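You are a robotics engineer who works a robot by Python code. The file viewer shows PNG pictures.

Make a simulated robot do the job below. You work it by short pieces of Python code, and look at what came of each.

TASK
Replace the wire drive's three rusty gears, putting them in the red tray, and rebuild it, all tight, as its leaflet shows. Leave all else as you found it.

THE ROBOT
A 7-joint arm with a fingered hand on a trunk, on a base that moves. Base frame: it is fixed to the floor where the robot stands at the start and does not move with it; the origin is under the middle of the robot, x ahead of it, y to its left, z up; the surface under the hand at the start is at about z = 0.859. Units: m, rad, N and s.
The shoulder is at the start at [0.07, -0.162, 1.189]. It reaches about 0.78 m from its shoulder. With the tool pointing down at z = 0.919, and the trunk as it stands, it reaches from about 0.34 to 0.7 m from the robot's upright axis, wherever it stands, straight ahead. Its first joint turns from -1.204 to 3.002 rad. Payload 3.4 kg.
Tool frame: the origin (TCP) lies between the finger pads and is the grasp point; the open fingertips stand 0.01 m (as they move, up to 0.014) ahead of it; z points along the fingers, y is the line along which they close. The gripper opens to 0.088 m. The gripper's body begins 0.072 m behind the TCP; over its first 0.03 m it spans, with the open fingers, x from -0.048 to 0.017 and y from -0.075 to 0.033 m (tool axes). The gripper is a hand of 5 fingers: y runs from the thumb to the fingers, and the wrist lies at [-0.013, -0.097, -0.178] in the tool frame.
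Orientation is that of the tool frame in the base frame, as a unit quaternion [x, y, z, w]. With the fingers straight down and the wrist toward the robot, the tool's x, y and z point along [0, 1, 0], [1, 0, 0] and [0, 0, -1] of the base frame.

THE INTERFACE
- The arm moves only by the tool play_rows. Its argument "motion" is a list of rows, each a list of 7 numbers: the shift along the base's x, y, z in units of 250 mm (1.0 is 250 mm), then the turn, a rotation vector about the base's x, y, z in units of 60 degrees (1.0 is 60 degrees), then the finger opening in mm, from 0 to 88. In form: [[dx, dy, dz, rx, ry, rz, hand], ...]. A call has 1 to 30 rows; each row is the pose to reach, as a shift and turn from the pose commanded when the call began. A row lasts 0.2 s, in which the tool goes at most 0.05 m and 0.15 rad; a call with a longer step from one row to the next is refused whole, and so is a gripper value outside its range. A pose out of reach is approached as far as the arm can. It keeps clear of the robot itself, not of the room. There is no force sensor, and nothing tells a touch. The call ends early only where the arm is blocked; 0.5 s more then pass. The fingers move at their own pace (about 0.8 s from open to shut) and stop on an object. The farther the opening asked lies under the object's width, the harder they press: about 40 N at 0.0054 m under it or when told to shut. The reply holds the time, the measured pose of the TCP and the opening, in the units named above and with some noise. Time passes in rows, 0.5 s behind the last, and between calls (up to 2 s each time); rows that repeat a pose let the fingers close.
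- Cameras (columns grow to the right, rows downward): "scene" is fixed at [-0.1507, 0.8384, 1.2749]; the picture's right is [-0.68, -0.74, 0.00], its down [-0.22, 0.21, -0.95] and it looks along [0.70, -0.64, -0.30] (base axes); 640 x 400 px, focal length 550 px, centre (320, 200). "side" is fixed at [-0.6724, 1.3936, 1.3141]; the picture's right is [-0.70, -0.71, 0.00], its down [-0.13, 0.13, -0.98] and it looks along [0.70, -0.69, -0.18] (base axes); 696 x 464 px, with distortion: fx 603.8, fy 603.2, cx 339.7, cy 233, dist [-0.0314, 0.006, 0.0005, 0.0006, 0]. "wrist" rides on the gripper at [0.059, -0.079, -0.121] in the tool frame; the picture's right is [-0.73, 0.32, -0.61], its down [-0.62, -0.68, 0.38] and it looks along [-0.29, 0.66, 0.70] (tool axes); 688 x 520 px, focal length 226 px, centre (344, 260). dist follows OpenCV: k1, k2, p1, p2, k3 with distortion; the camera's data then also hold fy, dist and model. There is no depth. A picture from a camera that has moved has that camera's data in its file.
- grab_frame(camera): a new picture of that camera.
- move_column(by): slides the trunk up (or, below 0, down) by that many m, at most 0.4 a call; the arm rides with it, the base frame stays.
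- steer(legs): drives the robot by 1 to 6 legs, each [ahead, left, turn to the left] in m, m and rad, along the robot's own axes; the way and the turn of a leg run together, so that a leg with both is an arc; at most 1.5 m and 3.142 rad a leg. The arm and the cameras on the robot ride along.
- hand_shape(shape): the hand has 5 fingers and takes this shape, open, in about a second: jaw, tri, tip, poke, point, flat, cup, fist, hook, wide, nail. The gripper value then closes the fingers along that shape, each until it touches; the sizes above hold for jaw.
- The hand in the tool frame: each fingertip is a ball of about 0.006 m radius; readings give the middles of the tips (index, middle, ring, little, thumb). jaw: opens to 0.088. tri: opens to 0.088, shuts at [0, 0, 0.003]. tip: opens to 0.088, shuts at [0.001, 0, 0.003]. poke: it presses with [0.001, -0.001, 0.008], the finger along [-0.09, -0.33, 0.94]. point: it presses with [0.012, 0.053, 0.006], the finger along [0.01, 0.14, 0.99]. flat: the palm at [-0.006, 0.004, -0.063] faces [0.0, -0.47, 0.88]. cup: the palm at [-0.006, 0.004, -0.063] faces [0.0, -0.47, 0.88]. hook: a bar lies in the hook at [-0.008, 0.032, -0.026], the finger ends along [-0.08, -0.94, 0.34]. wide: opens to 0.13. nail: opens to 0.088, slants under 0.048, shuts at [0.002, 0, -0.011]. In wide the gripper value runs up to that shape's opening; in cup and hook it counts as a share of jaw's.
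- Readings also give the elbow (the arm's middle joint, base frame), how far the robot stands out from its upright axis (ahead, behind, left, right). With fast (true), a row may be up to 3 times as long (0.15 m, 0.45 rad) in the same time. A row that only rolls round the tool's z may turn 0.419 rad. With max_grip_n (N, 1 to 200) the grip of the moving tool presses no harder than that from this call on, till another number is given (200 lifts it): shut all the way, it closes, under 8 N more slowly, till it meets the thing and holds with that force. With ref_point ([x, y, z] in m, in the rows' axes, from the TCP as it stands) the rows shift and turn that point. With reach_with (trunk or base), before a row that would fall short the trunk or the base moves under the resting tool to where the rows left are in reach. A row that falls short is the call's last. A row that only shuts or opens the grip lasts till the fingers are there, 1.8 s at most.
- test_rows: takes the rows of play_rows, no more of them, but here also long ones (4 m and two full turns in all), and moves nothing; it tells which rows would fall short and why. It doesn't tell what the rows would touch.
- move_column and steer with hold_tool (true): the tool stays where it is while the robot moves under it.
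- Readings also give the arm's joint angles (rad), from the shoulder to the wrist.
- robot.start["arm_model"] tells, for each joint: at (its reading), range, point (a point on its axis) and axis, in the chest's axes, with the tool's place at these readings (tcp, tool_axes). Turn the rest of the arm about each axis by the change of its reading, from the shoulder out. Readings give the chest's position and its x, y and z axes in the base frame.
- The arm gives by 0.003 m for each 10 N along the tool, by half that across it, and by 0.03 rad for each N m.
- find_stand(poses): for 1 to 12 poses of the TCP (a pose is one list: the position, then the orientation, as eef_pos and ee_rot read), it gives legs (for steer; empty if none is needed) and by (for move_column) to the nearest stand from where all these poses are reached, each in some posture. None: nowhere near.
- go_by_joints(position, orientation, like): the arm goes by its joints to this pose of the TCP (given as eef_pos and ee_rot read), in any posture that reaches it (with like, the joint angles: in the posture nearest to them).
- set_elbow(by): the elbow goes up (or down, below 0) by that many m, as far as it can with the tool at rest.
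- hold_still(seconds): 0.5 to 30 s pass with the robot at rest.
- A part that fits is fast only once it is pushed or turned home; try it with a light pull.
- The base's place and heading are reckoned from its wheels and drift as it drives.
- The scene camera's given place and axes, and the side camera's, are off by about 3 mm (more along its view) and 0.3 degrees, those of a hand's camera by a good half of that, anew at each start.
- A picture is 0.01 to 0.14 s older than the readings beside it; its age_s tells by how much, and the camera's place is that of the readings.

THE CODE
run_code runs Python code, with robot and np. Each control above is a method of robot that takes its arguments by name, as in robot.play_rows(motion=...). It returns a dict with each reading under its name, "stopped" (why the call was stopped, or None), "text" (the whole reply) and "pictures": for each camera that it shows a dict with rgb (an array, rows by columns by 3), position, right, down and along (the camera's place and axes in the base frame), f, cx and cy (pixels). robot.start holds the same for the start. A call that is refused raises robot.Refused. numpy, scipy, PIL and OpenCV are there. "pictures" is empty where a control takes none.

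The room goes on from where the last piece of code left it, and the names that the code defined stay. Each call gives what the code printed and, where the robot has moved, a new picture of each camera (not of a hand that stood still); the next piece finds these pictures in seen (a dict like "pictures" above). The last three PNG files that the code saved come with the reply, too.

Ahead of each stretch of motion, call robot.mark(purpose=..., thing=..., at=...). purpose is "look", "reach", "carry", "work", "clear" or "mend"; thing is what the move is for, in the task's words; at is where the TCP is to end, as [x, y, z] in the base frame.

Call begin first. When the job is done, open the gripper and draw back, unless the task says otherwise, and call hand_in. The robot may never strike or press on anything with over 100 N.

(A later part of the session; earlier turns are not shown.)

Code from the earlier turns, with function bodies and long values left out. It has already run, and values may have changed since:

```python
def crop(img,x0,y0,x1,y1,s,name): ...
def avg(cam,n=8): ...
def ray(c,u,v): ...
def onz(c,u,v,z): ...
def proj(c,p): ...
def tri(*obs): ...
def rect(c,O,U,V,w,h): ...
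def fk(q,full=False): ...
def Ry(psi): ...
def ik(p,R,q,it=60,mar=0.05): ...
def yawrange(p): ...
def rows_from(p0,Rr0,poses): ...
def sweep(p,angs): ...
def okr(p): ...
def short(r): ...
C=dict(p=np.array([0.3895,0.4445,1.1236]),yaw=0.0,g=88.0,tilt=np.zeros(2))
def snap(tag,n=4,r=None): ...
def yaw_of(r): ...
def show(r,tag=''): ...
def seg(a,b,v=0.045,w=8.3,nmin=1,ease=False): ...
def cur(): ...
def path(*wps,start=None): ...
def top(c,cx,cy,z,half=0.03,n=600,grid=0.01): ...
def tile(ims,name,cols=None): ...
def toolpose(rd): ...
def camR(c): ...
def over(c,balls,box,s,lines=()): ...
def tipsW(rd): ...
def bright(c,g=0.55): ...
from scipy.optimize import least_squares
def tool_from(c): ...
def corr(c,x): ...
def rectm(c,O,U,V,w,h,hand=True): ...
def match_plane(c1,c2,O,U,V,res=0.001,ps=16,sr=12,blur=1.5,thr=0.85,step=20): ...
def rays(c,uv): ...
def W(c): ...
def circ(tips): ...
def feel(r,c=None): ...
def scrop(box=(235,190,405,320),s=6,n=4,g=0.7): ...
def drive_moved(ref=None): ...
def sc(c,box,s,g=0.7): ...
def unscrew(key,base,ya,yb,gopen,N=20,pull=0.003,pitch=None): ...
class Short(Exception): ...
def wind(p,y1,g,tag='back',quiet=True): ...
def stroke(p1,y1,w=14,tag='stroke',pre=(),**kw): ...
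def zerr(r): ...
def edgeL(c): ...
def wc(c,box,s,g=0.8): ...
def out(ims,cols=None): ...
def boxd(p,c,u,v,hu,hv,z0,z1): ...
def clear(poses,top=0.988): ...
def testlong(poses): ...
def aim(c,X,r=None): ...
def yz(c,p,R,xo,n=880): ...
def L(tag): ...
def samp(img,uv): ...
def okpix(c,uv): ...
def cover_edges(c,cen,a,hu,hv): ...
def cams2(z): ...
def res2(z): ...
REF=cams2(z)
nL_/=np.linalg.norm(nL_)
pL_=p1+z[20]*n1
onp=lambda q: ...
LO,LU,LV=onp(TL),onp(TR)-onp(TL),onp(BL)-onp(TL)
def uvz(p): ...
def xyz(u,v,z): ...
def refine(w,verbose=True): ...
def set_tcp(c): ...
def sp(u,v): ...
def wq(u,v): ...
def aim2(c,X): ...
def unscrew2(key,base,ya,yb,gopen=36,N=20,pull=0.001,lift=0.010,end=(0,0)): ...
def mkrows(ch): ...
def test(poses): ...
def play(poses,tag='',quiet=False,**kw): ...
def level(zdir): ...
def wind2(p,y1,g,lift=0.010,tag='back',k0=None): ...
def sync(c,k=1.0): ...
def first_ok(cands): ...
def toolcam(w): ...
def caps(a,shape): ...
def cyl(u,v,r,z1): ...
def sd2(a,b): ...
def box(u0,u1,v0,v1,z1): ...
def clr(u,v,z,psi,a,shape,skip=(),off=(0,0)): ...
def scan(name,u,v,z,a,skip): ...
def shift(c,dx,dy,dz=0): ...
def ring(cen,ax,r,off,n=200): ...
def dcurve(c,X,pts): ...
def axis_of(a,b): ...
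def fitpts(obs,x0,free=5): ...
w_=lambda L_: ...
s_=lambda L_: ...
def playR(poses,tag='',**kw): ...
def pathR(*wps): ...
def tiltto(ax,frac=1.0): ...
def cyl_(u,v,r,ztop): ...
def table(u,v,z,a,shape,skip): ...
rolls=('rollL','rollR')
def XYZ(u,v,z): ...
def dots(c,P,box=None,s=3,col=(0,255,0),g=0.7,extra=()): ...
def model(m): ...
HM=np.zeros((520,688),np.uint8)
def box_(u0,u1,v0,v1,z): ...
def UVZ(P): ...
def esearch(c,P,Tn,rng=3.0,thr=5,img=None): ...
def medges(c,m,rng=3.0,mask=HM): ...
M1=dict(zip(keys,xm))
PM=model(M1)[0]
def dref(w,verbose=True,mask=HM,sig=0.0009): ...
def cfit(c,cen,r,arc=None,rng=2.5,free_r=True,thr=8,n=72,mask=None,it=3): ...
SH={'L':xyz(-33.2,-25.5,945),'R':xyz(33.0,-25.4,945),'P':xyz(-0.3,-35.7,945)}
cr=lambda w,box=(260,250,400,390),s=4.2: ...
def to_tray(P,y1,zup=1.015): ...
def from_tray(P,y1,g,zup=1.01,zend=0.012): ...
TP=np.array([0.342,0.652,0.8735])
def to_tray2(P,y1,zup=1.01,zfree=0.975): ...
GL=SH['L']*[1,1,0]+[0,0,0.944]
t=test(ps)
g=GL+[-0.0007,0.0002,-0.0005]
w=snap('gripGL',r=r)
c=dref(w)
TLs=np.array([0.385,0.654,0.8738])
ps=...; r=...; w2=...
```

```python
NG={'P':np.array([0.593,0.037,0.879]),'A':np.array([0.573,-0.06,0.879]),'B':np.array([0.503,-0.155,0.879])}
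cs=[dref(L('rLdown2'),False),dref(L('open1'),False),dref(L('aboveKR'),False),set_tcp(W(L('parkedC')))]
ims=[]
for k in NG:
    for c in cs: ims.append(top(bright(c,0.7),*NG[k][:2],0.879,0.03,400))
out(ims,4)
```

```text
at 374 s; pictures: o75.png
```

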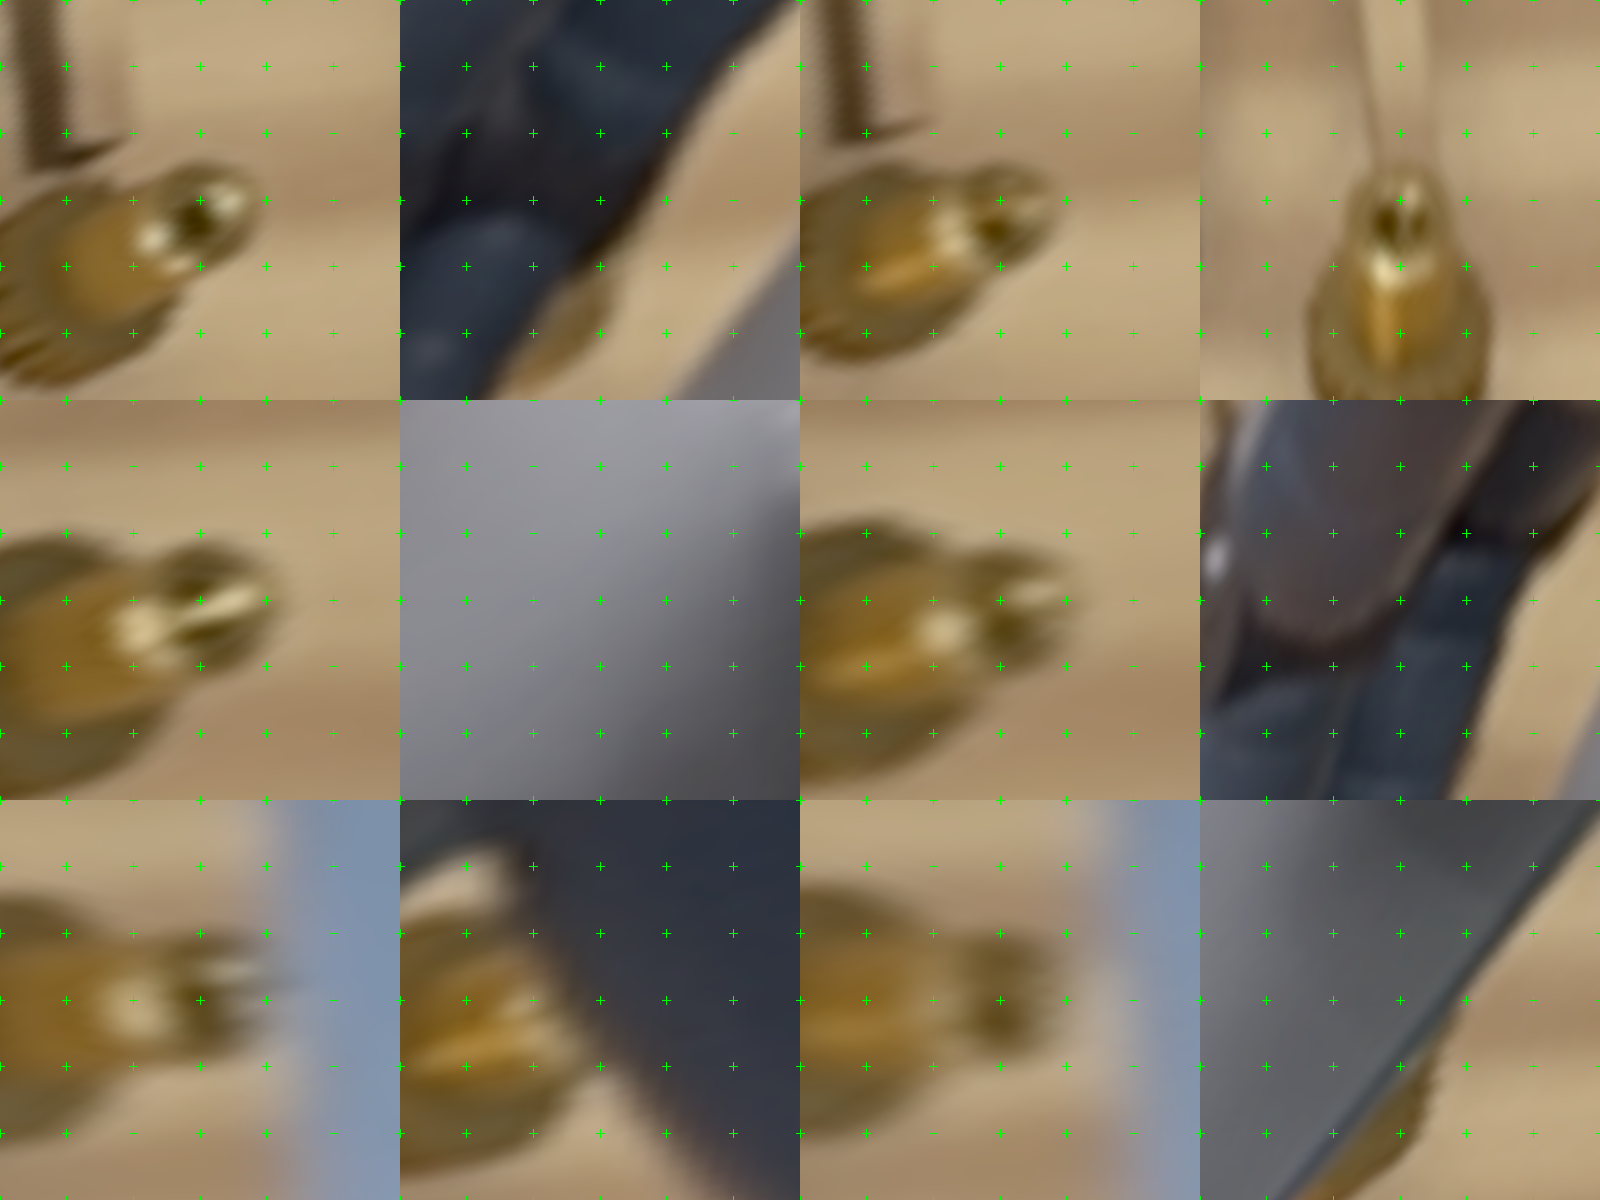

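```python
NG={'P':np.array([0.5903,0.037,0.879]),'A':np.array([0.5713,-0.060,0.879]),'B':np.array([0.503,-0.155,0.879])}
robot.mark(purpose='clear',thing='left rusty gear',at=(TLs+[0,0,0.06]).tolist())
P=NG['P']+[0,0,-0.001];y0=C['yaw'];p0=TLs
def toP(y1,zup):
    return path((p0+[0,0,0.02],y0,28),(p0+[0.003,-0.01,0.06],y0,28),([0.405,0.57,0.99],y0-12,28),([0.43,0.41,zup],y0+(y1-y0)*0.45,28),([0.49,0.23,zup],y0+(y1-y0)*0.85,28),([0.565,0.095,0.985],y1,28),(P+[-0.004,0.008,0.055],y1,28),(P+[0,0,0.028],y1,28),(P+[0,0,0.016],y1,28),start=(p0,y0,28))
ps=first_ok([toP(-45,1.015),toP(-45,1.03)])
play([(TLs,y0,28)],'open',quiet=True)
robot.mark(purpose='reach',thing='new pinion',at=P.tolist())
r=play(ps,'above nP');print(r['elbow'])
w=snap('aboveNP',n=8,r=r);c=set_tcp(W(w));print(c['tcp'])
p,rr,E,res=cfit(c,NG['P'],0.0082,rng=3);print(p,rr,res,len(E))
out([top(bright(c,0.7),*P[:2],0.879,0.03,800),dots(c,E,(280,270,380,370),8)],2)
```

```text
path 0 22 {'drive': 0.044, 'tray': 0.185, 'leaf': 0.061}
above nP t=380.8 pos=[0.5883 0.0389 0.893 ] err(mm)=[-2.   1.9 -1. ] yaw=-45.1/-45.0 tilt=[-0.11 -0.04] w=28.4 stop=None
    tips [[0.3, 19.8, 2.9], [-7.6, -3.8, -40.2], [0.6, -20.7, 1.9]] q [1.66, 0.831, -2.145, 1.412, 0.981, -1.033, 1.693] trunk 0.266
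[0.297, 0.0084, 1.1892]
[0.5881 0.0372 0.8939]
[0.5894 0.0365 0.879 ] 0.007843790470832595 0.1162981829103732 44
at 381 s; pictures: scene, wrist, side, o76.png
```

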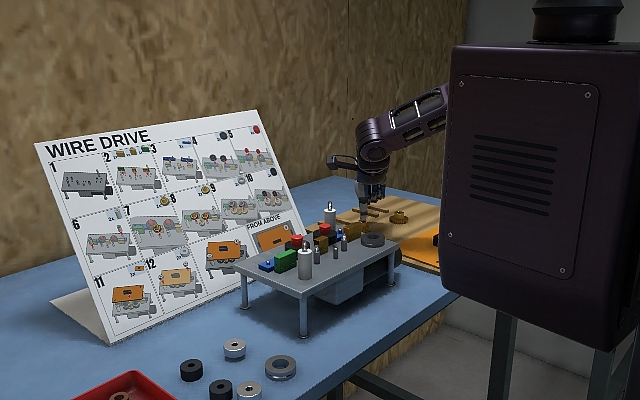

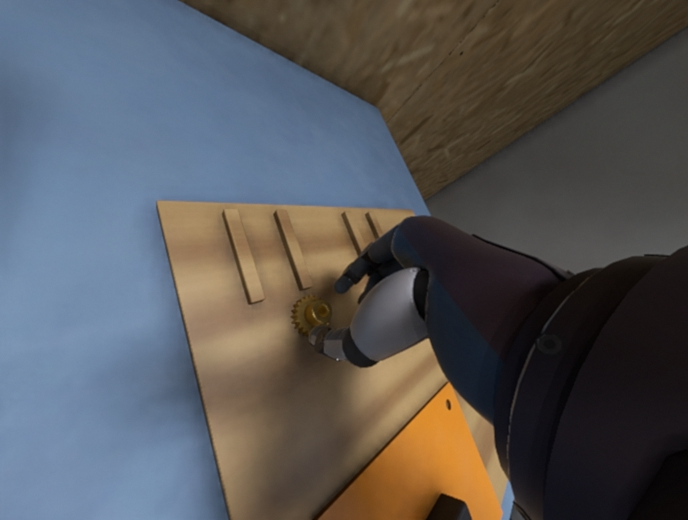

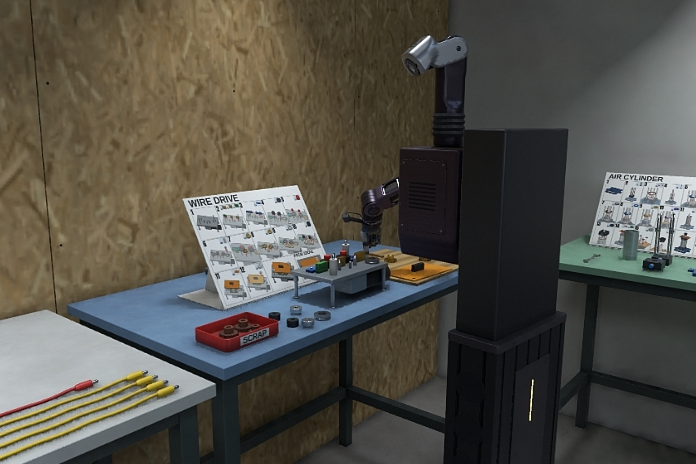

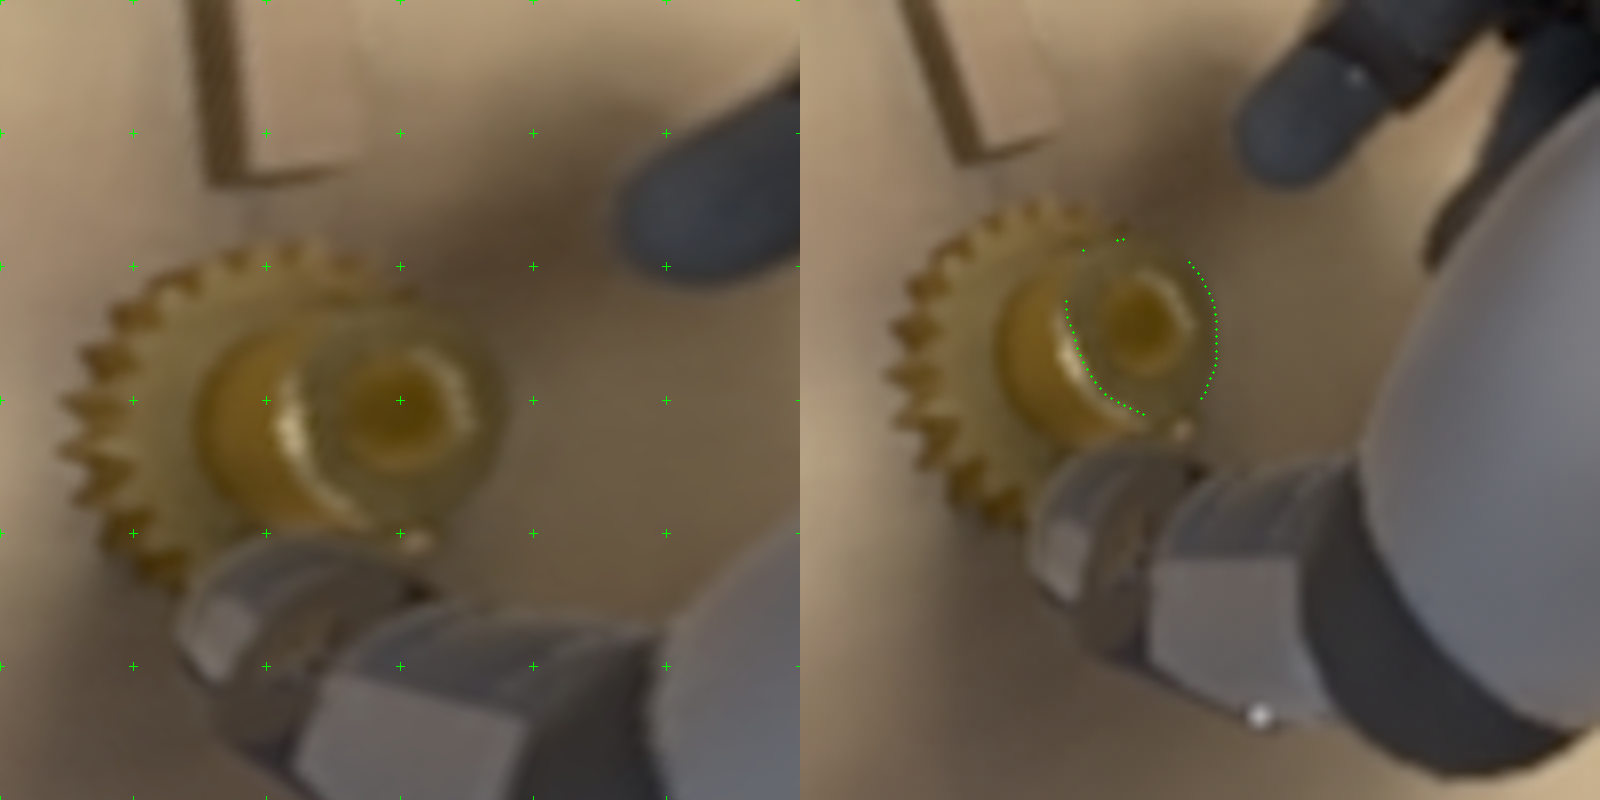

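```python
w=snap('aboveNP2',n=8);c=set_tcp(W(w));print(c['tcp'])
p,rr,E,res=cfit(c,NG['P'],0.0082,rng=3);print(p,rr,res,len(E),'rel',(p-c['tcp'])*1000)
p2,rr,E,res=cfit(c,p,0.0045,rng=2,thr=4);print(p2,rr,res,len(E),'rel',(p2-c['tcp'])*1000)
p3,rr,E,res=cfit(c,p-[0,0,0.012],0.0084,arc='near',rng=2,thr=4,free_r=False);print(p3,rr,res,len(E),'rel',(p3-c['tcp'])*1000)
# how the rusty pinion sat in the pinch
for t in('gripP','trayP','gripGR','liftGR','gripGL','trayL'):
    tc=toolcam(L(t));q=None
    print(t,L(t)['read']['fingertips'][0],L(t)['read']['fingertips'][4])
```

```text
[0.5881 0.0372 0.8939]
[0.5895 0.0366 0.879 ] 0.007847389244937351 0.1180293500829743 44 rel [  1.3385  -0.6071 -14.8708]
[0.5895 0.036  0.879 ] 0.004547319600101937 0.14633056833937003 64 rel [  1.4215  -1.1723 -14.8708]
[0.5892 0.0372 0.867 ] 0.008400595654212466 0.04953361416403603 38 rel [  1.0841   0.0352 -26.8708]
gripP [0.0013, 0.0123, 0.003] [-0.0008, -0.0122, 0.0019]
trayP [0.0013, 0.0123, 0.003] [-0.0002, -0.0109, 0.0025]
gripGR [0.0002, 0.0156, 0.0034] [0.0001, -0.0133, 0.0021]
liftGR [0.0002, 0.0142, 0.003] [0.0, -0.0128, 0.0022]
gripGL [0.0003, 0.0121, 0.0031] [0.0002, -0.015, 0.0013]
trayL [0.0003, 0.0121, 0.0031] [-0.0004, -0.0139, 0.0024]
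at 381 s; pictures: none, as the robot has not moved
```

```python
g=np.array([0.5913,0.0363,0.878])
r=play([(g+[0,0,0.007],-45,24),(g,-45,24),(g,-45,0)],'grip nP',max_grip_n=8)
w=snap('gripNP',n=8,r=r);c=set_tcp(W(w));print(c['tcp'])
tgt=SH['P']*[1,1,0]+[0,0,0.9655]
if 0.011<r['width']<0.019:
    robot.mark(purpose='carry',thing='new pinion',at=(SH['P']*[1,1,0]+[0,0,0.944]).tolist())
    ps=path((g+[0,0,0.006],-45,0),(g+[0,0,0.025],-45,0),(g+[-0.01,0.015,0.065],-45,0),([0.53,0.11,1.0],-45,0),([0.445,0.235,1.01],-45,0),(tgt+[0.006,-0.012,0.030],-45,0),(tgt+[0,-0.001,0.012],-45,0),(tgt+[0,0,0.003],-45,0),(tgt,-45,0))
    t=test(ps);print(len(ps),t,clear(ps[:-4]))
    if not t:
        r=play(ps,'over shaft P');w2=snap('overP',n=8,r=r);c2=dref(w2)
        out([cr(w),cr(w2),scrop((290,205,374,289),7)],3)
else: out([cr(w)])
```

```text
grip nP t=383.0 pos=[0.5906 0.0375 0.878 ] err(mm)=[-0.7  1.2  0. ] yaw=-45.1/-45.0 tilt=[-0.11 -0.04] w=12.9 stop=None
    tips [[1.0, 11.1, 2.5], [-7.2, -3.1, -45.5], [0.1, -11.3, 1.9]] q [1.618, 0.813, -2.142, 1.374, 0.965, -1.004, 1.702] trunk 0.266
[0.5915 0.0362 0.8765]
15 None {'drive': 0.032, 'tray': 0.323, 'leaf': 0.057}
over shaft P t=386.5 pos=[0.4155 0.2875 0.9676] err(mm)=[ 1.2 -0.   2.1] yaw=-45.1/-45.0 tilt=[-0.08 -0.41] w=12.9 stop=None
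    tips [[1.0, 11.1, 2.5], [-7.1, -2.1, -49.7], [0.1, -11.3, 1.9]] q [2.154, 0.222, -2.396, 2.251, 1.316, -1.283, 2.728] trunk 0.266
   dref 320 0.42 [ 1.3 -2.  -0.7 -8.  -5.9 -1.9] tcp [0.4148 0.2876 0.9668] cmd err [0.5 0.1 1.3]
at 386 s; pictures: scene, wrist, side, o77.png
```

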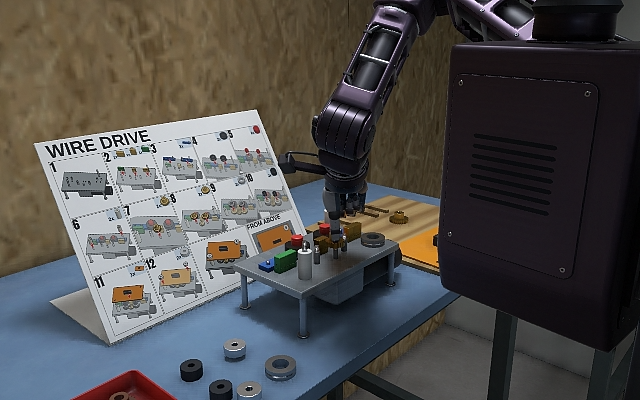

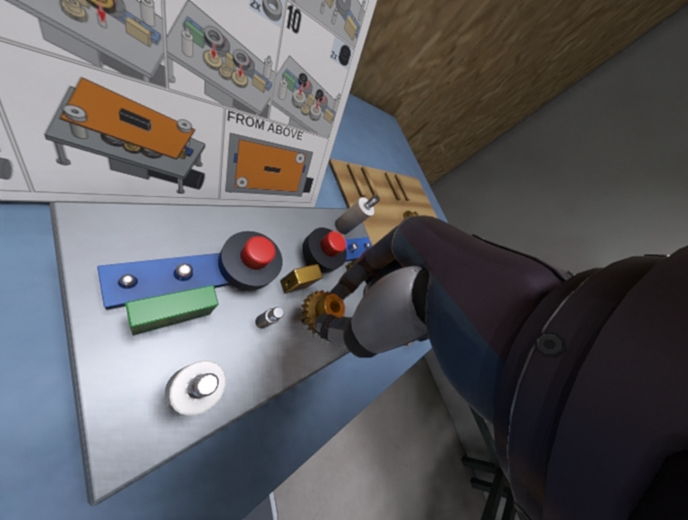

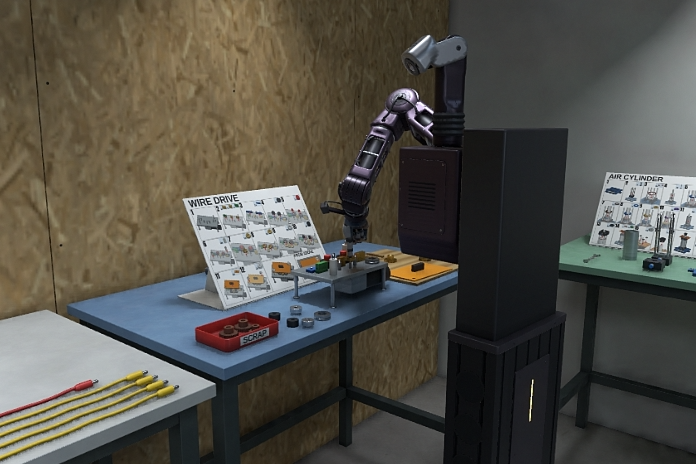

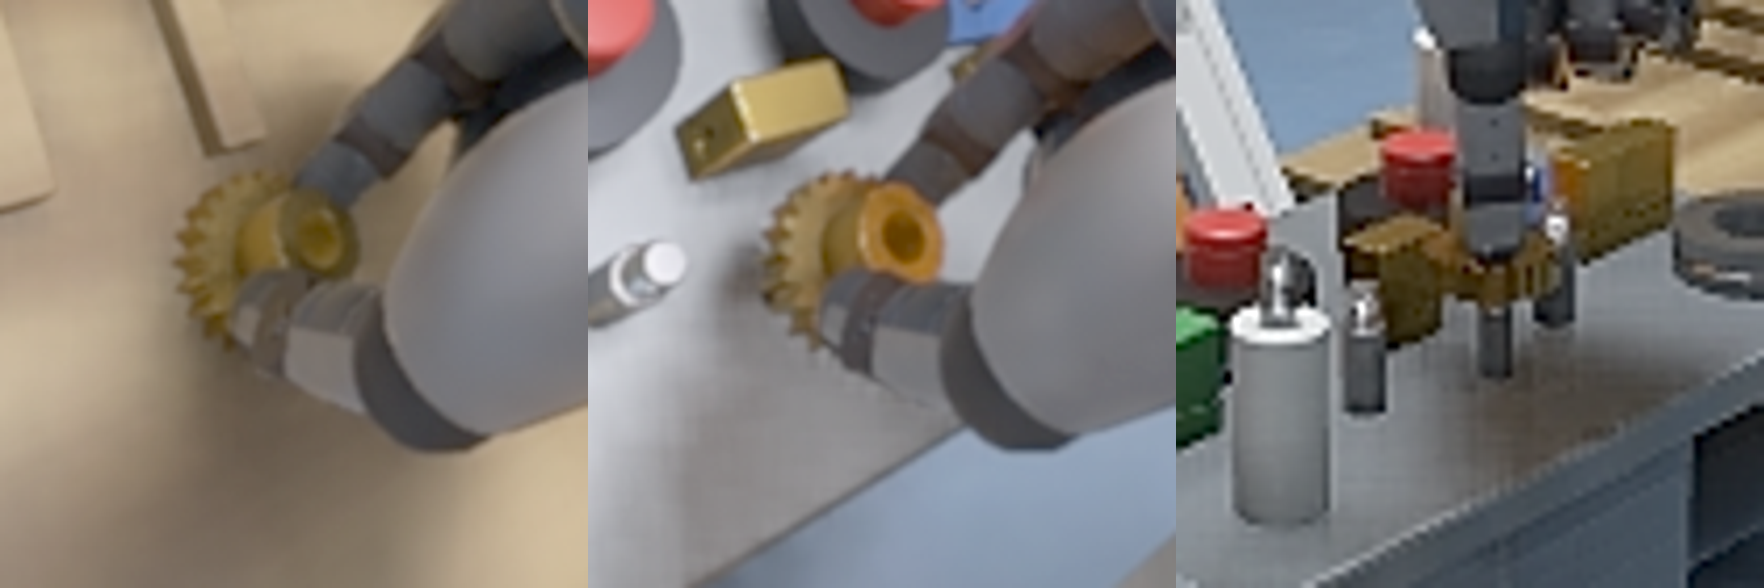

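```python
w3=snap('overP2',n=8);c3=dref(w3);c4=refine(w3)
i,U,n=medges(c3,M1,2);out([dots(c3,PM[i],(40,170,420,510),4,extra=[(U,(255,0,255))])])
res=((proj(c3,PM[i])-U)*n).sum(1);N_=model(M1)[3];K_=model(M1)[2]
for k in np.unique(N_[i]):
    for kk in(1,-1):
        m=(N_[i]==k)&(K_[i]==kk)
        if m.any():print(k,kk,m.sum(),round(float(np.mean(res[m])),2),round(float(np.std(res[m])),2),end=' | ')
```

```text
dref 320 0.42 [ 1.3 -1.9 -0.7 -7.7 -6.2 -1.5] tcp [0.4147 0.2876 0.9668] cmd err [0.5 0.  1.3]
   refine 171 [0.3 0.1 0.2] [-0.1  0.3  0.3] tcp [0.4147 0.2873 0.9658] cmd err [ 0.5 -0.2  0.3]
capL 1 14 -0.34 0.19 | capL -1 13 0.36 0.17 | capR 1 15 0.04 0.72 | capR -1 15 0.47 0.05 | gC 1 8 -0.43 0.36 | gC -1 7 -0.22 0.14 | gL 1 15 0.81 0.4 | gL -1 12 -0.75 0.06 | lL 1 20 -0.67 0.15 | lL -1 1 0.65 0.0 | lR 1 3 0.26 0.19 | plate 1 81 -0.01 0.57 | prL 1 32 0.08 0.09 | prL -1 16 -0.29 0.71 | prR 1 13 0.35 0.33 | prR -1 13 -0.02 0.78 | spL 1 13 0.15 0.91 | spR 1 12 0.12 0.16 | spR -1 16 -0.21 0.31 |
at 386 s; pictures: o78.png
```

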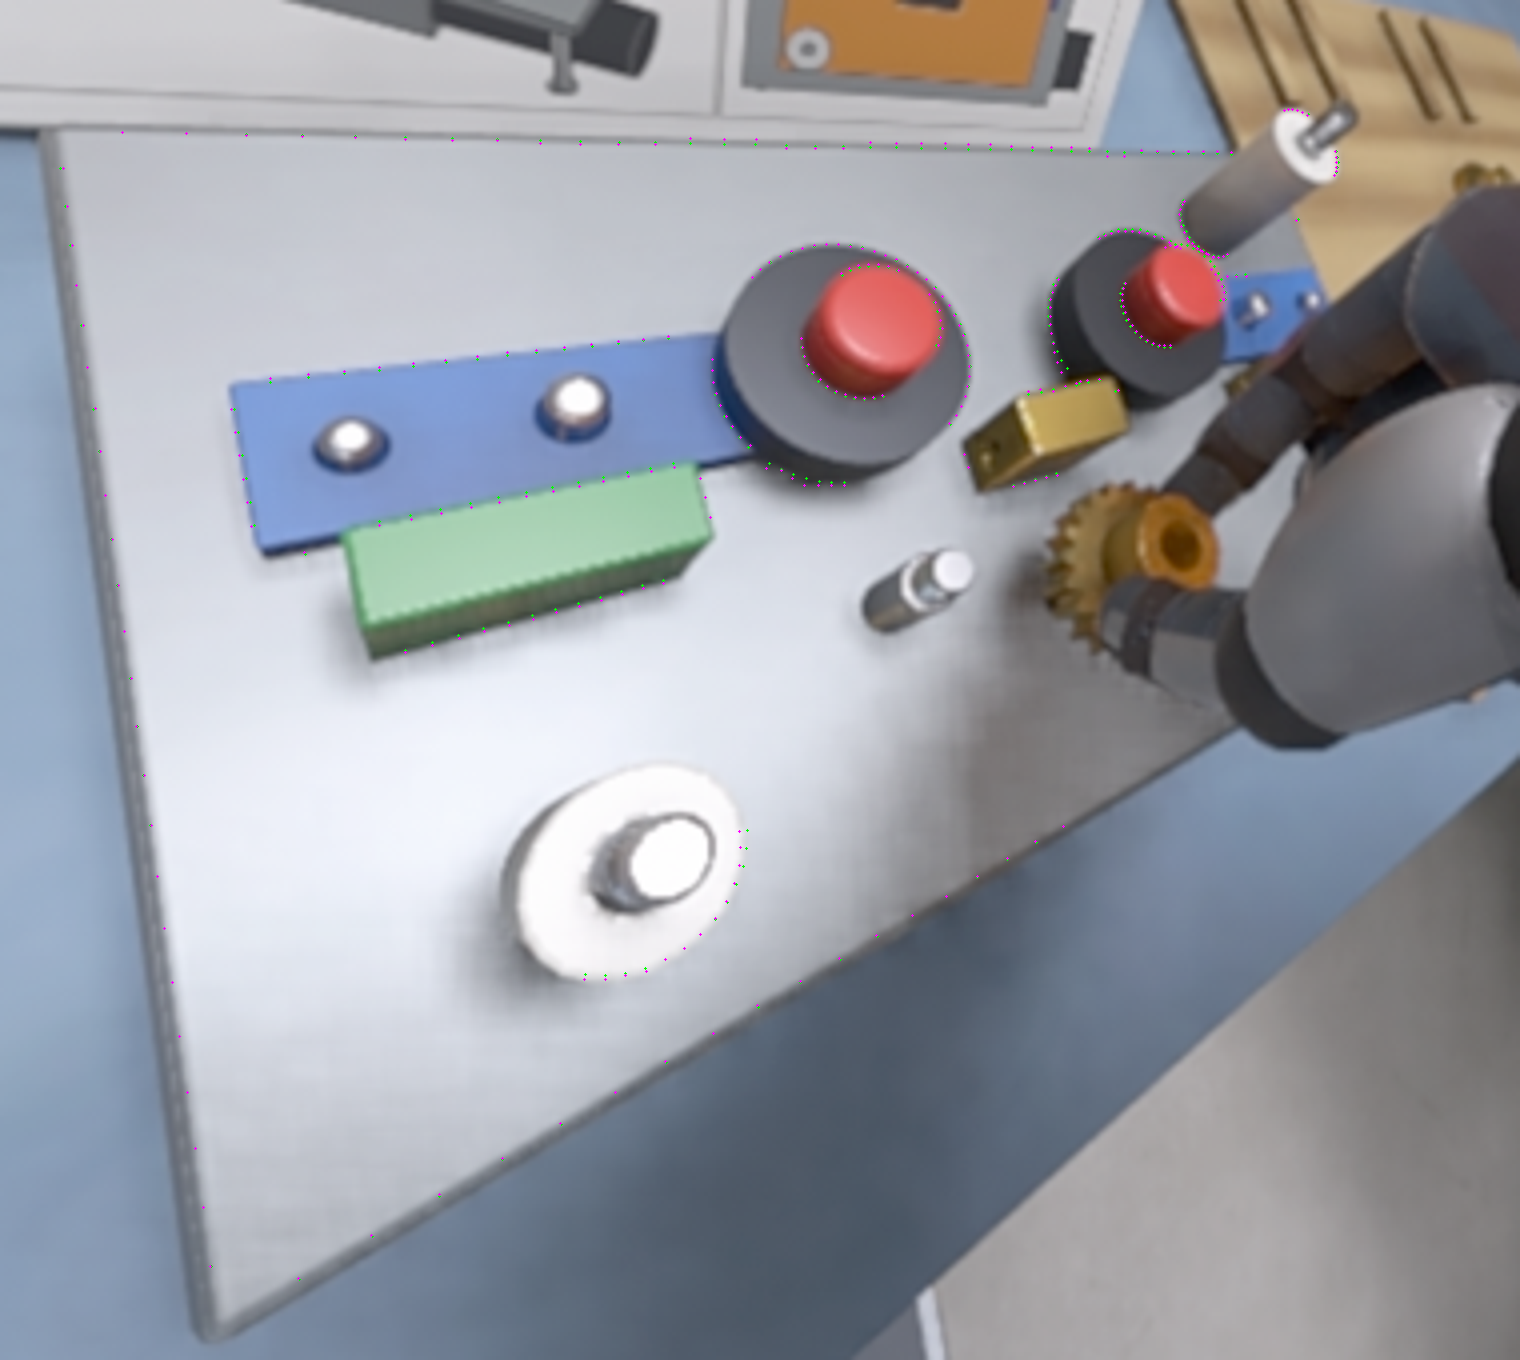

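```python
NM=model(M1)[3]
def leafm(c):
    Xs=[];Us=[]
    for j in('A','aboveH','open1','aboveR','turnL1'):
        m=match_plane(REF[j],c,LO,LU,LV,res=0.0008,ps=16,sr=8,blur=1.6,step=24)
        if len(m)>=8:
            d=rays(REF[j],m[:,:2]);o=REF[j]['position'];Xs.append(o+d*(((pL_-o)@nL_)/(d@nL_))[:,None]);Us.append(m[:,2:])
    return (np.vstack(Xs),np.vstack(Us)) if Xs else (np.zeros((0,3)),np.zeros((0,2)))
def pose(w,verbose=True,mask=HM,leaf=True,skip=('plate',)):
    c0=W(w);e=np.zeros(6);X,UL=leafm(c0) if leaf else (np.zeros((0,3)),np.zeros((0,2)))
    wt=np.linalg.norm(X-c0['position'],axis=1)[:,None]/c0['f']/0.0003/np.sqrt(max(1,len(X)/30))
    for rng in(3.5,2.5,2,2):
        i,U,n=medges(corr(c0,e),M1,rng,mask);k=~np.isin(NM[i],skip);i,U,n=i[k],U[k],n[k]
        e=least_squares(lambda e:np.r_[((proj(corr(c0,e),PM[i])-U)*n).sum(1)/0.45/np.sqrt(max(1,len(i)/60)),((proj(corr(c0,e),X)-UL)*wt).ravel(),e/([0.0008]*3+[0.001]*3)],e,x_scale=0.001,loss='soft_l1',f_scale=0.7).x
    c=set_tcp(corr(c0,e));res=((proj(c,PM[i])-U)*n).sum(1)
    if verbose: print('   pose',len(X),len(i),round(float(np.median(abs(res))),2) if len(i) else None,np.round(e*1000,1),'tcp',np.round(c['tcp'],4),'cmd err',np.round((c['tcp']-w['cmd'][0])*1000,1))
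    return c
c3=pose(w3);pose(w3,leaf=False)
def inhand(c,dz,r,arc=None,guess=(0,0),**kw):
    """circle dz above the TCP, assumed level; offset from the TCP in base axes"""
    p,rr,E,res=cfit(c,c['tcp']+[guess[0],guess[1],dz],r,arc,**kw);return (p-c['tcp'])*1000,rr*1000,E,res
cg=set_tcp(W(L('gripNP')))
ims=[]
for c in(cg,c3):
    Es=[]
    for nm,dz,r_,arc in(('top',0.0012,0.0083,'far'),('top all',0.0012,0.0083,None),('bore',0.0012,0.0045,None),('foot',-0.0108,0.0084,'near')):
        o,rr,E,res=inhand(c,dz,r_,arc,rng=2,thr=5,free_r=arc is None);print(nm,np.round(o,2),round(rr,2),len(E),round(res,2));Es.append(E)
    ims.append(top(bright(c,0.7),*c['tcp'][:2],c['tcp'][2]+0.0012,0.02,590))
    ims.append(top(bright(c,0.7),*c['tcp'][:2],c['tcp'][2]-0.0108,0.02,590))
out(ims,2)
for t in('aboveGL','gripGL','rLdown2','aboveP'):
    c=pose(L(t))
    for z in(0.9426,):
        p,rr,E,res=cfit(c,SH['P']*[1,1,0]+[0,0,z],0.003,rng=2);print(t,np.round(p,4),np.round(uvz(p),1),round(rr*1000,2),len(E),round(res,2))
```

```text
pose 171 239 0.33 [-0.2 -0.8 -0.3 -1.8  1.1 -0.1] tcp [0.4149 0.2875 0.966 ] cmd err [0.6 0.  0.5]
   pose 0 239 0.32 [ 0.1 -0.6 -0.4 -0.6 -0.5  0.9] tcp [0.4148 0.2875 0.9661] cmd err [0.6 0.  0.6]
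top [0.22 0.47 1.2 ] 8.3 38 0.13
top all [ 0.63 -0.19  1.2 ] 7.75 71 0.28
bore [ 0.34 -0.05  1.2 ] 4.67 64 0.16
foot [ -0.03   0.62 -10.8 ] 8.4 25 0.17
top [0.86 0.94 1.2 ] 8.3 39 0.15
top all [0.9  0.94 1.2 ] 8.27 62 0.21
bore [0.48 0.71 1.2 ] 4.05 72 0.09
foot [  0.47   0.61 -10.8 ] 8.4 26 0.14
   pose 0 110 0.31 [ 0.  -0.4 -0.8 -0.7 -0.2 -0.5] tcp [0.4218 0.3211 0.9572] cmd err [ 0.7 -0.2  1.2]
aboveGL [0.4145 0.2875 0.9426] [ -0.2 -35.4 942.6] 3.27 72 0.32
   pose 0 100 0.31 [-0.1  0.5  0.1 -1.1 -0.3 -1.5] tcp [0.4207 0.3215 0.9443] cmd err [0.3 0.  0.8]
gripGL [0.4143 0.288  0.9426] [ -0.7 -35.6 942.6] 3.51 72 0.17
   pose 0 150 0.24 [ 0.4 -0.8  0.2 -0.3 -0.6 -0.3] tcp [0.4168 0.1984 0.9404] cmd err [-0.  -0.7  0.4]
rLdown2 [0.4139 0.2876 0.9426] [ -0.5 -36.1 942.6] 2.96 72 0.1
   pose 289 136 0.26 [-0.1 -0.1  0.4  0.8  0.6 -2.3] tcp [0.4135 0.2879 0.9554] cmd err [-0.8  0.4 -0.6]
aboveP [0.4149 0.2875 0.9426] [ -0.2 -35.  942.6] 3.11 72 0.1
at 386 s; pictures: o79.png
```

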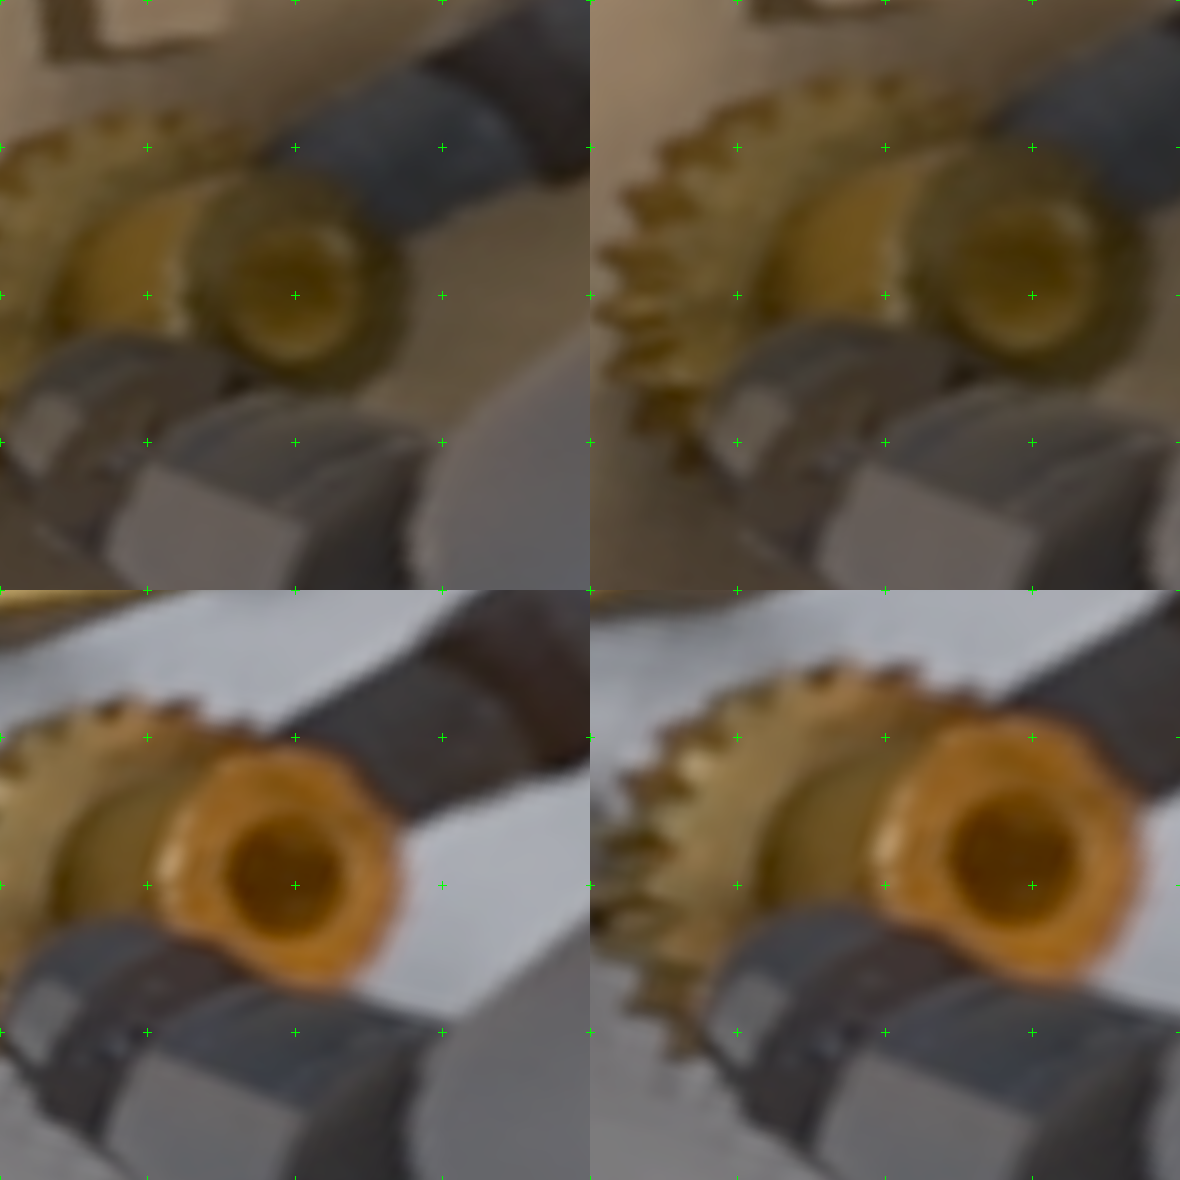

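```python
q=C['p']+[-0.0010,-0.0005,0]
z=lambda p,zz:np.array([p[0],p[1],zz])
r=play([(z(q,0.9640),-45,0),(z(q,0.9620),-45,0),(z(q,0.9600),-45,0),(z(q,0.9575),-45,0)],'enter P')
w=snap('enterP',n=8,r=r);c=pose(w)
for nm,dz,r_,arc in(('top all',0.0012,0.0083,None),('bore',0.0012,0.0042,None),('foot',-0.0108,0.0084,'near')):
    o,rr,E,res=inhand(c,dz,r_,arc,rng=2,thr=5,free_r=arc is None);print(nm,np.round(o,2),round(rr,2),len(E),round(res,2))
out([cr(w3),cr(w),scrop((290,205,374,289),7)],3)
```

```text
enter P t=387.5 pos=[0.4147 0.2885 0.9594] err(mm)=[1.4 1.5 1.9] yaw=-45.1/-45.0 tilt=[-0.12 -0.3 ] w=12.5 stop=None
    tips [[1.0, 11.1, 2.5], [-7.1, -2.1, -49.7], [0.6, -11.9, 2.2]] q [2.135, 0.215, -2.402, 2.253, 1.299, -1.286, 2.749] trunk 0.266
   pose 170 238 0.36 [ 0.2  0.8  0.8 -2.1  1.8  2. ] tcp [0.4138 0.2876 0.9599] cmd err [0.5 0.6 2.4]
top all [1.39 0.78 1.2 ] 8.28 59 0.27
bore [0.95 1.11 1.2 ] 4.21 72 0.1
foot [  0.68   0.44 -10.8 ] 8.4 28 0.13
at 388 s; pictures: scene, wrist, side, o80.png
```

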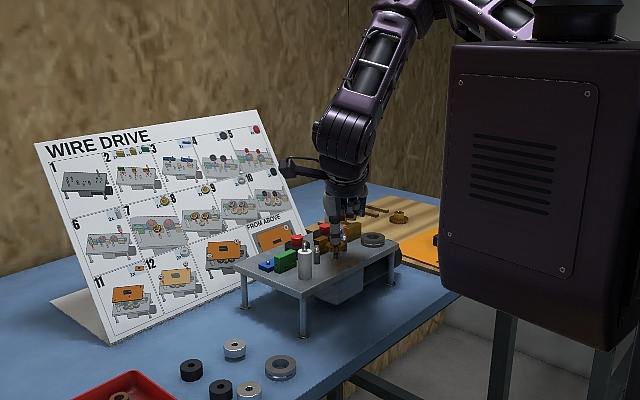

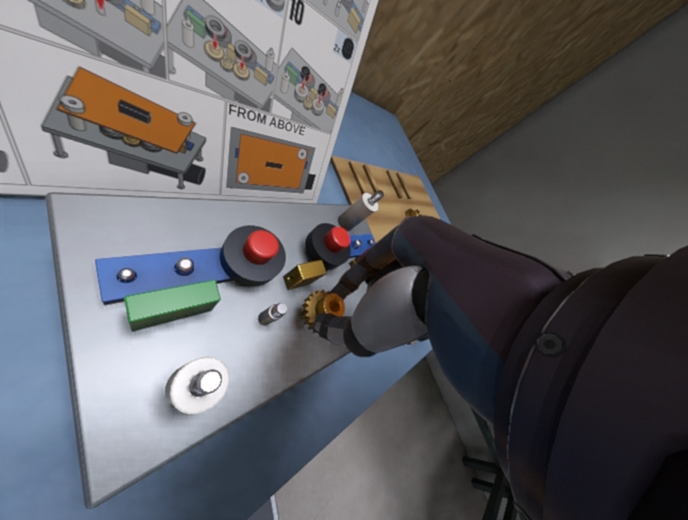

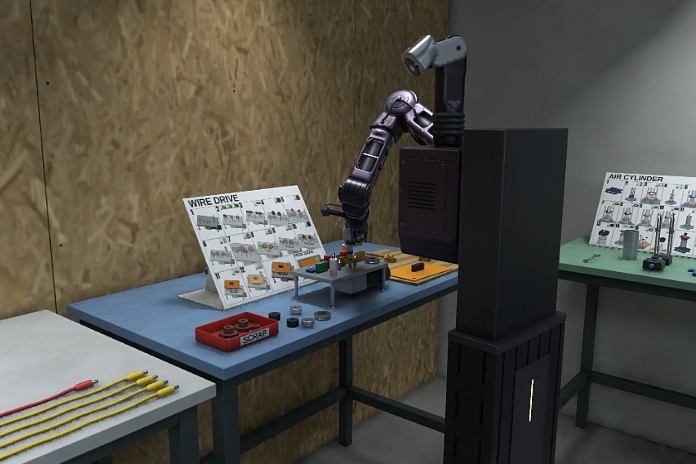

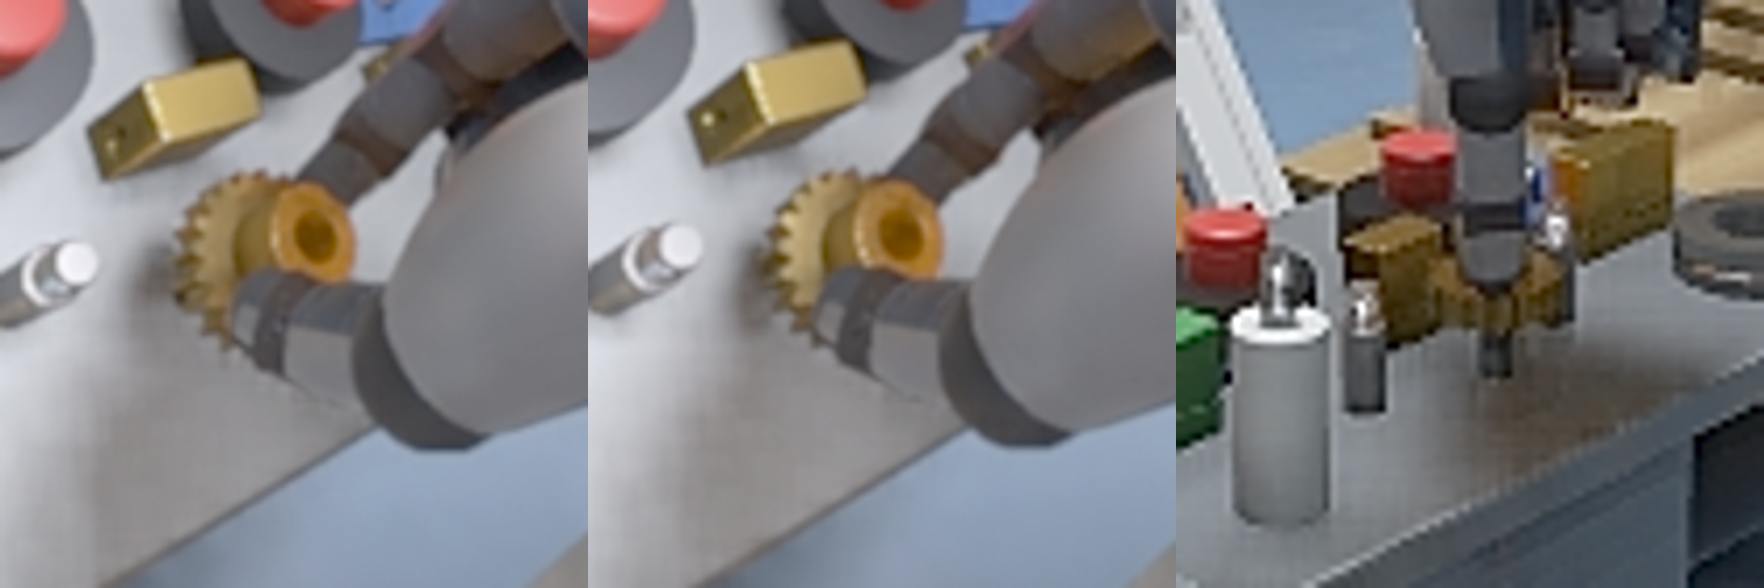

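```python
robot.mark(purpose='work',thing='new pinion',at=(SH['P']*[1,1,0]+[0,0,0.944]).tolist())
q=q+[-0.0003,-0.0009,0]
r=play([(z(q,0.9580),-42,0),(z(q,0.9575),-48,0),(z(q,0.9565),-45,0)],'enter P2')
w=snap('enterP2',n=8,r=r);c=pose(w)
def chk(c,specs):
    for nm,dz,r_,arc in specs:
        o,rr,E,res=inhand(c,dz,r_,arc,rng=2,thr=5,free_r=arc is None);print('  ',nm,np.round(o,2),round(rr,2),len(E),round(res,2))
PS=(('top all',0.0012,0.0083,None),('bore',0.0012,0.0042,None),('foot',-0.0108,0.0084,'near'))
chk(c,PS)
out([cr(L('enterP')),cr(w),scrop((290,205,374,289),7)],3)
```

```text
enter P2 t=388.5 pos=[0.4131 0.2873 0.9571] err(mm)=[0.1 1.2 0.6] yaw=-45.4/-45.0 tilt=[ 0.17 -0.42] w=12.4 stop=None
    tips [[1.0, 11.1, 2.5], [-7.1, -2.1, -49.7], [0.6, -11.9, 2.2]] q [2.126, 0.222, -2.403, 2.253, 1.293, -1.29, 2.751] trunk 0.266
   pose 152 243 0.34 [-0.1  0.5 -0.1 -0.8  0.7 -0.2] tcp [0.4131 0.2861 0.9573] cmd err [0.2 0.  0.8]
   top all [1.32 1.19 1.2 ] 8.13 66 0.23
   bore [0.79 0.94 1.2 ] 4.05 72 0.07
   foot [  0.7    0.99 -10.8 ] 8.4 27 0.19
at 388 s; pictures: scene, wrist, side, o81.png
```

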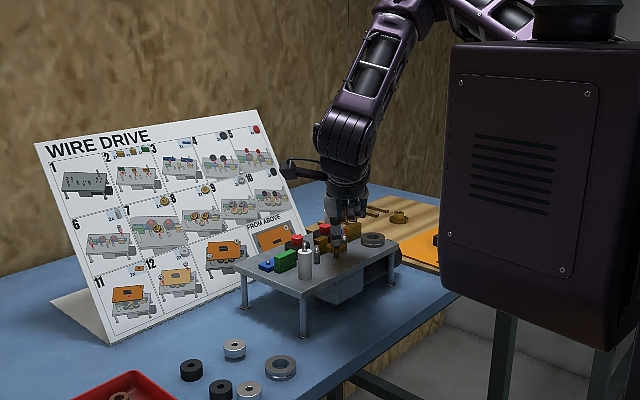

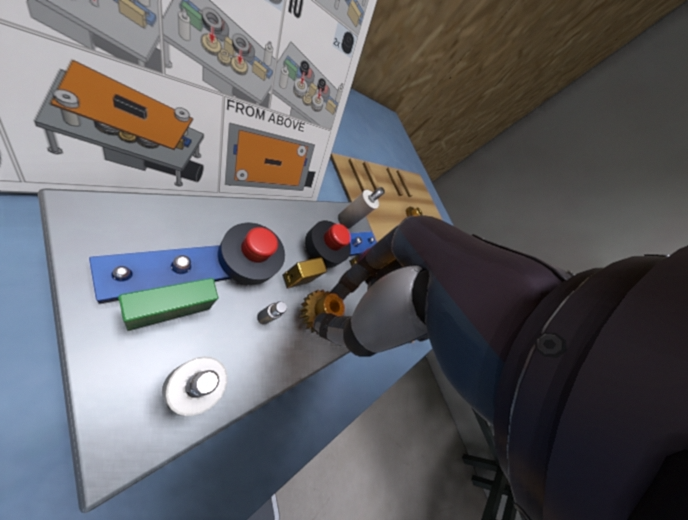

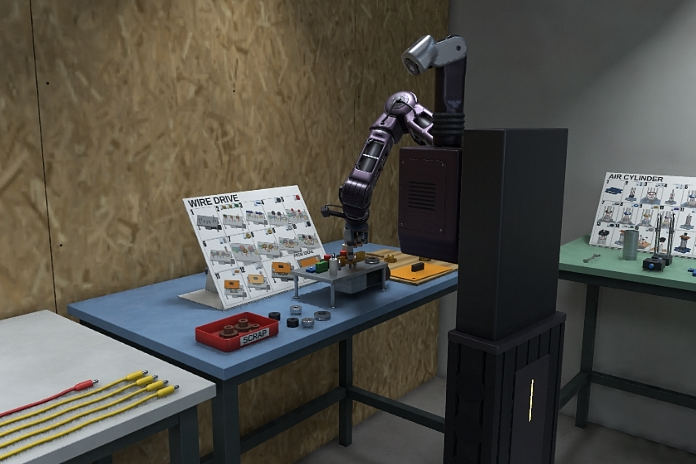

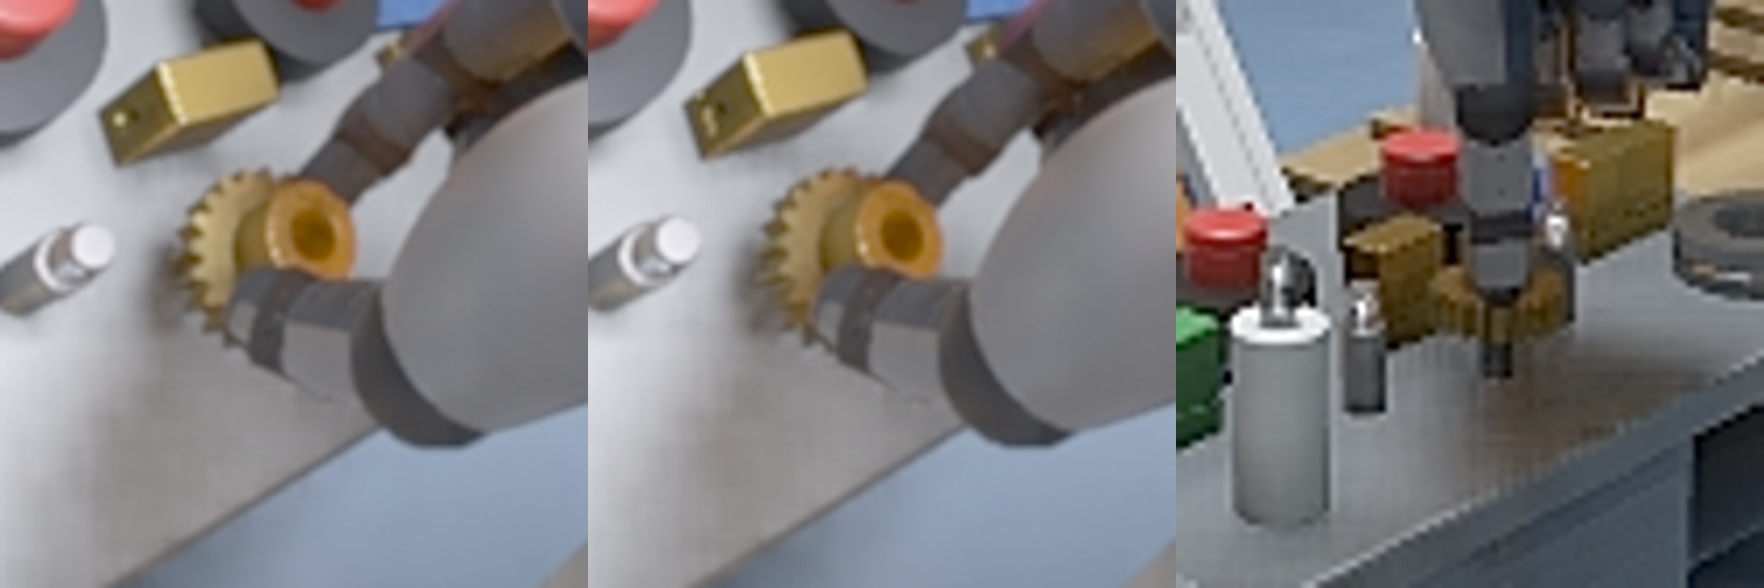

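```python
q=q+[0.0002,0.0002,0]
r=play([(z(q,zz),-45,0) for zz in(0.953,0.949,0.9455,0.943,0.9412)],'seat P')
w=snap('seatP',n=8,r=r);c=pose(w);chk(c,PS)
for dz,r_,arc in((0.945,0.0042,None),(0.945,0.0083,None),(0.933,0.0084,'near'),(0.9426,0.003,None)):
    p,rr,E,res=cfit(c,z(SH['P'],dz),r_,arc,rng=2,thr=5,free_r=arc is None);print(dz,np.round(p,4),round(rr*1000,2),len(E),round(res,2))
out([cr(L('gripP')),cr(w),scrop((290,205,374,289),7)],3)
```

```text
seat P t=389.6 pos=[0.4136 0.2884 0.9427] err(mm)=[0.4 2.1 1.5] yaw=-45.4/-45.0 tilt=[-0.04 -0.51] w=13.6 stop=None
    tips [[1.0, 11.1, 2.5], [-7.1, -2.1, -49.7], [0.6, -11.9, 2.2]] q [2.094, 0.197, -2.429, 2.239, 1.26, -1.274, 2.786] trunk 0.266
   pose 133 228 0.36 [-0.7 -0.6  0.1 -2.5 -0.   0.2] tcp [0.4135 0.2869 0.9433] cmd err [0.3 0.6 2.1]
   top all [0.91 0.24 1.2 ] 8.63 63 0.23
   bore [0.82 0.51 1.2 ] 4.25 72 0.09
   foot [  0.17   0.54 -10.8 ] 8.4 31 0.47
0.945 [0.4143 0.2878 0.945 ] 4.23 72 0.08
0.945 [0.4143 0.2875 0.945 ] 8.6 63 0.22
0.933 [0.4139 0.2875 0.933 ] 8.4 28 0.32
0.9426 [0.4148 0.2871 0.9426] 3.19 72 0.23
at 390 s; pictures: scene, wrist, side, o82.png
```

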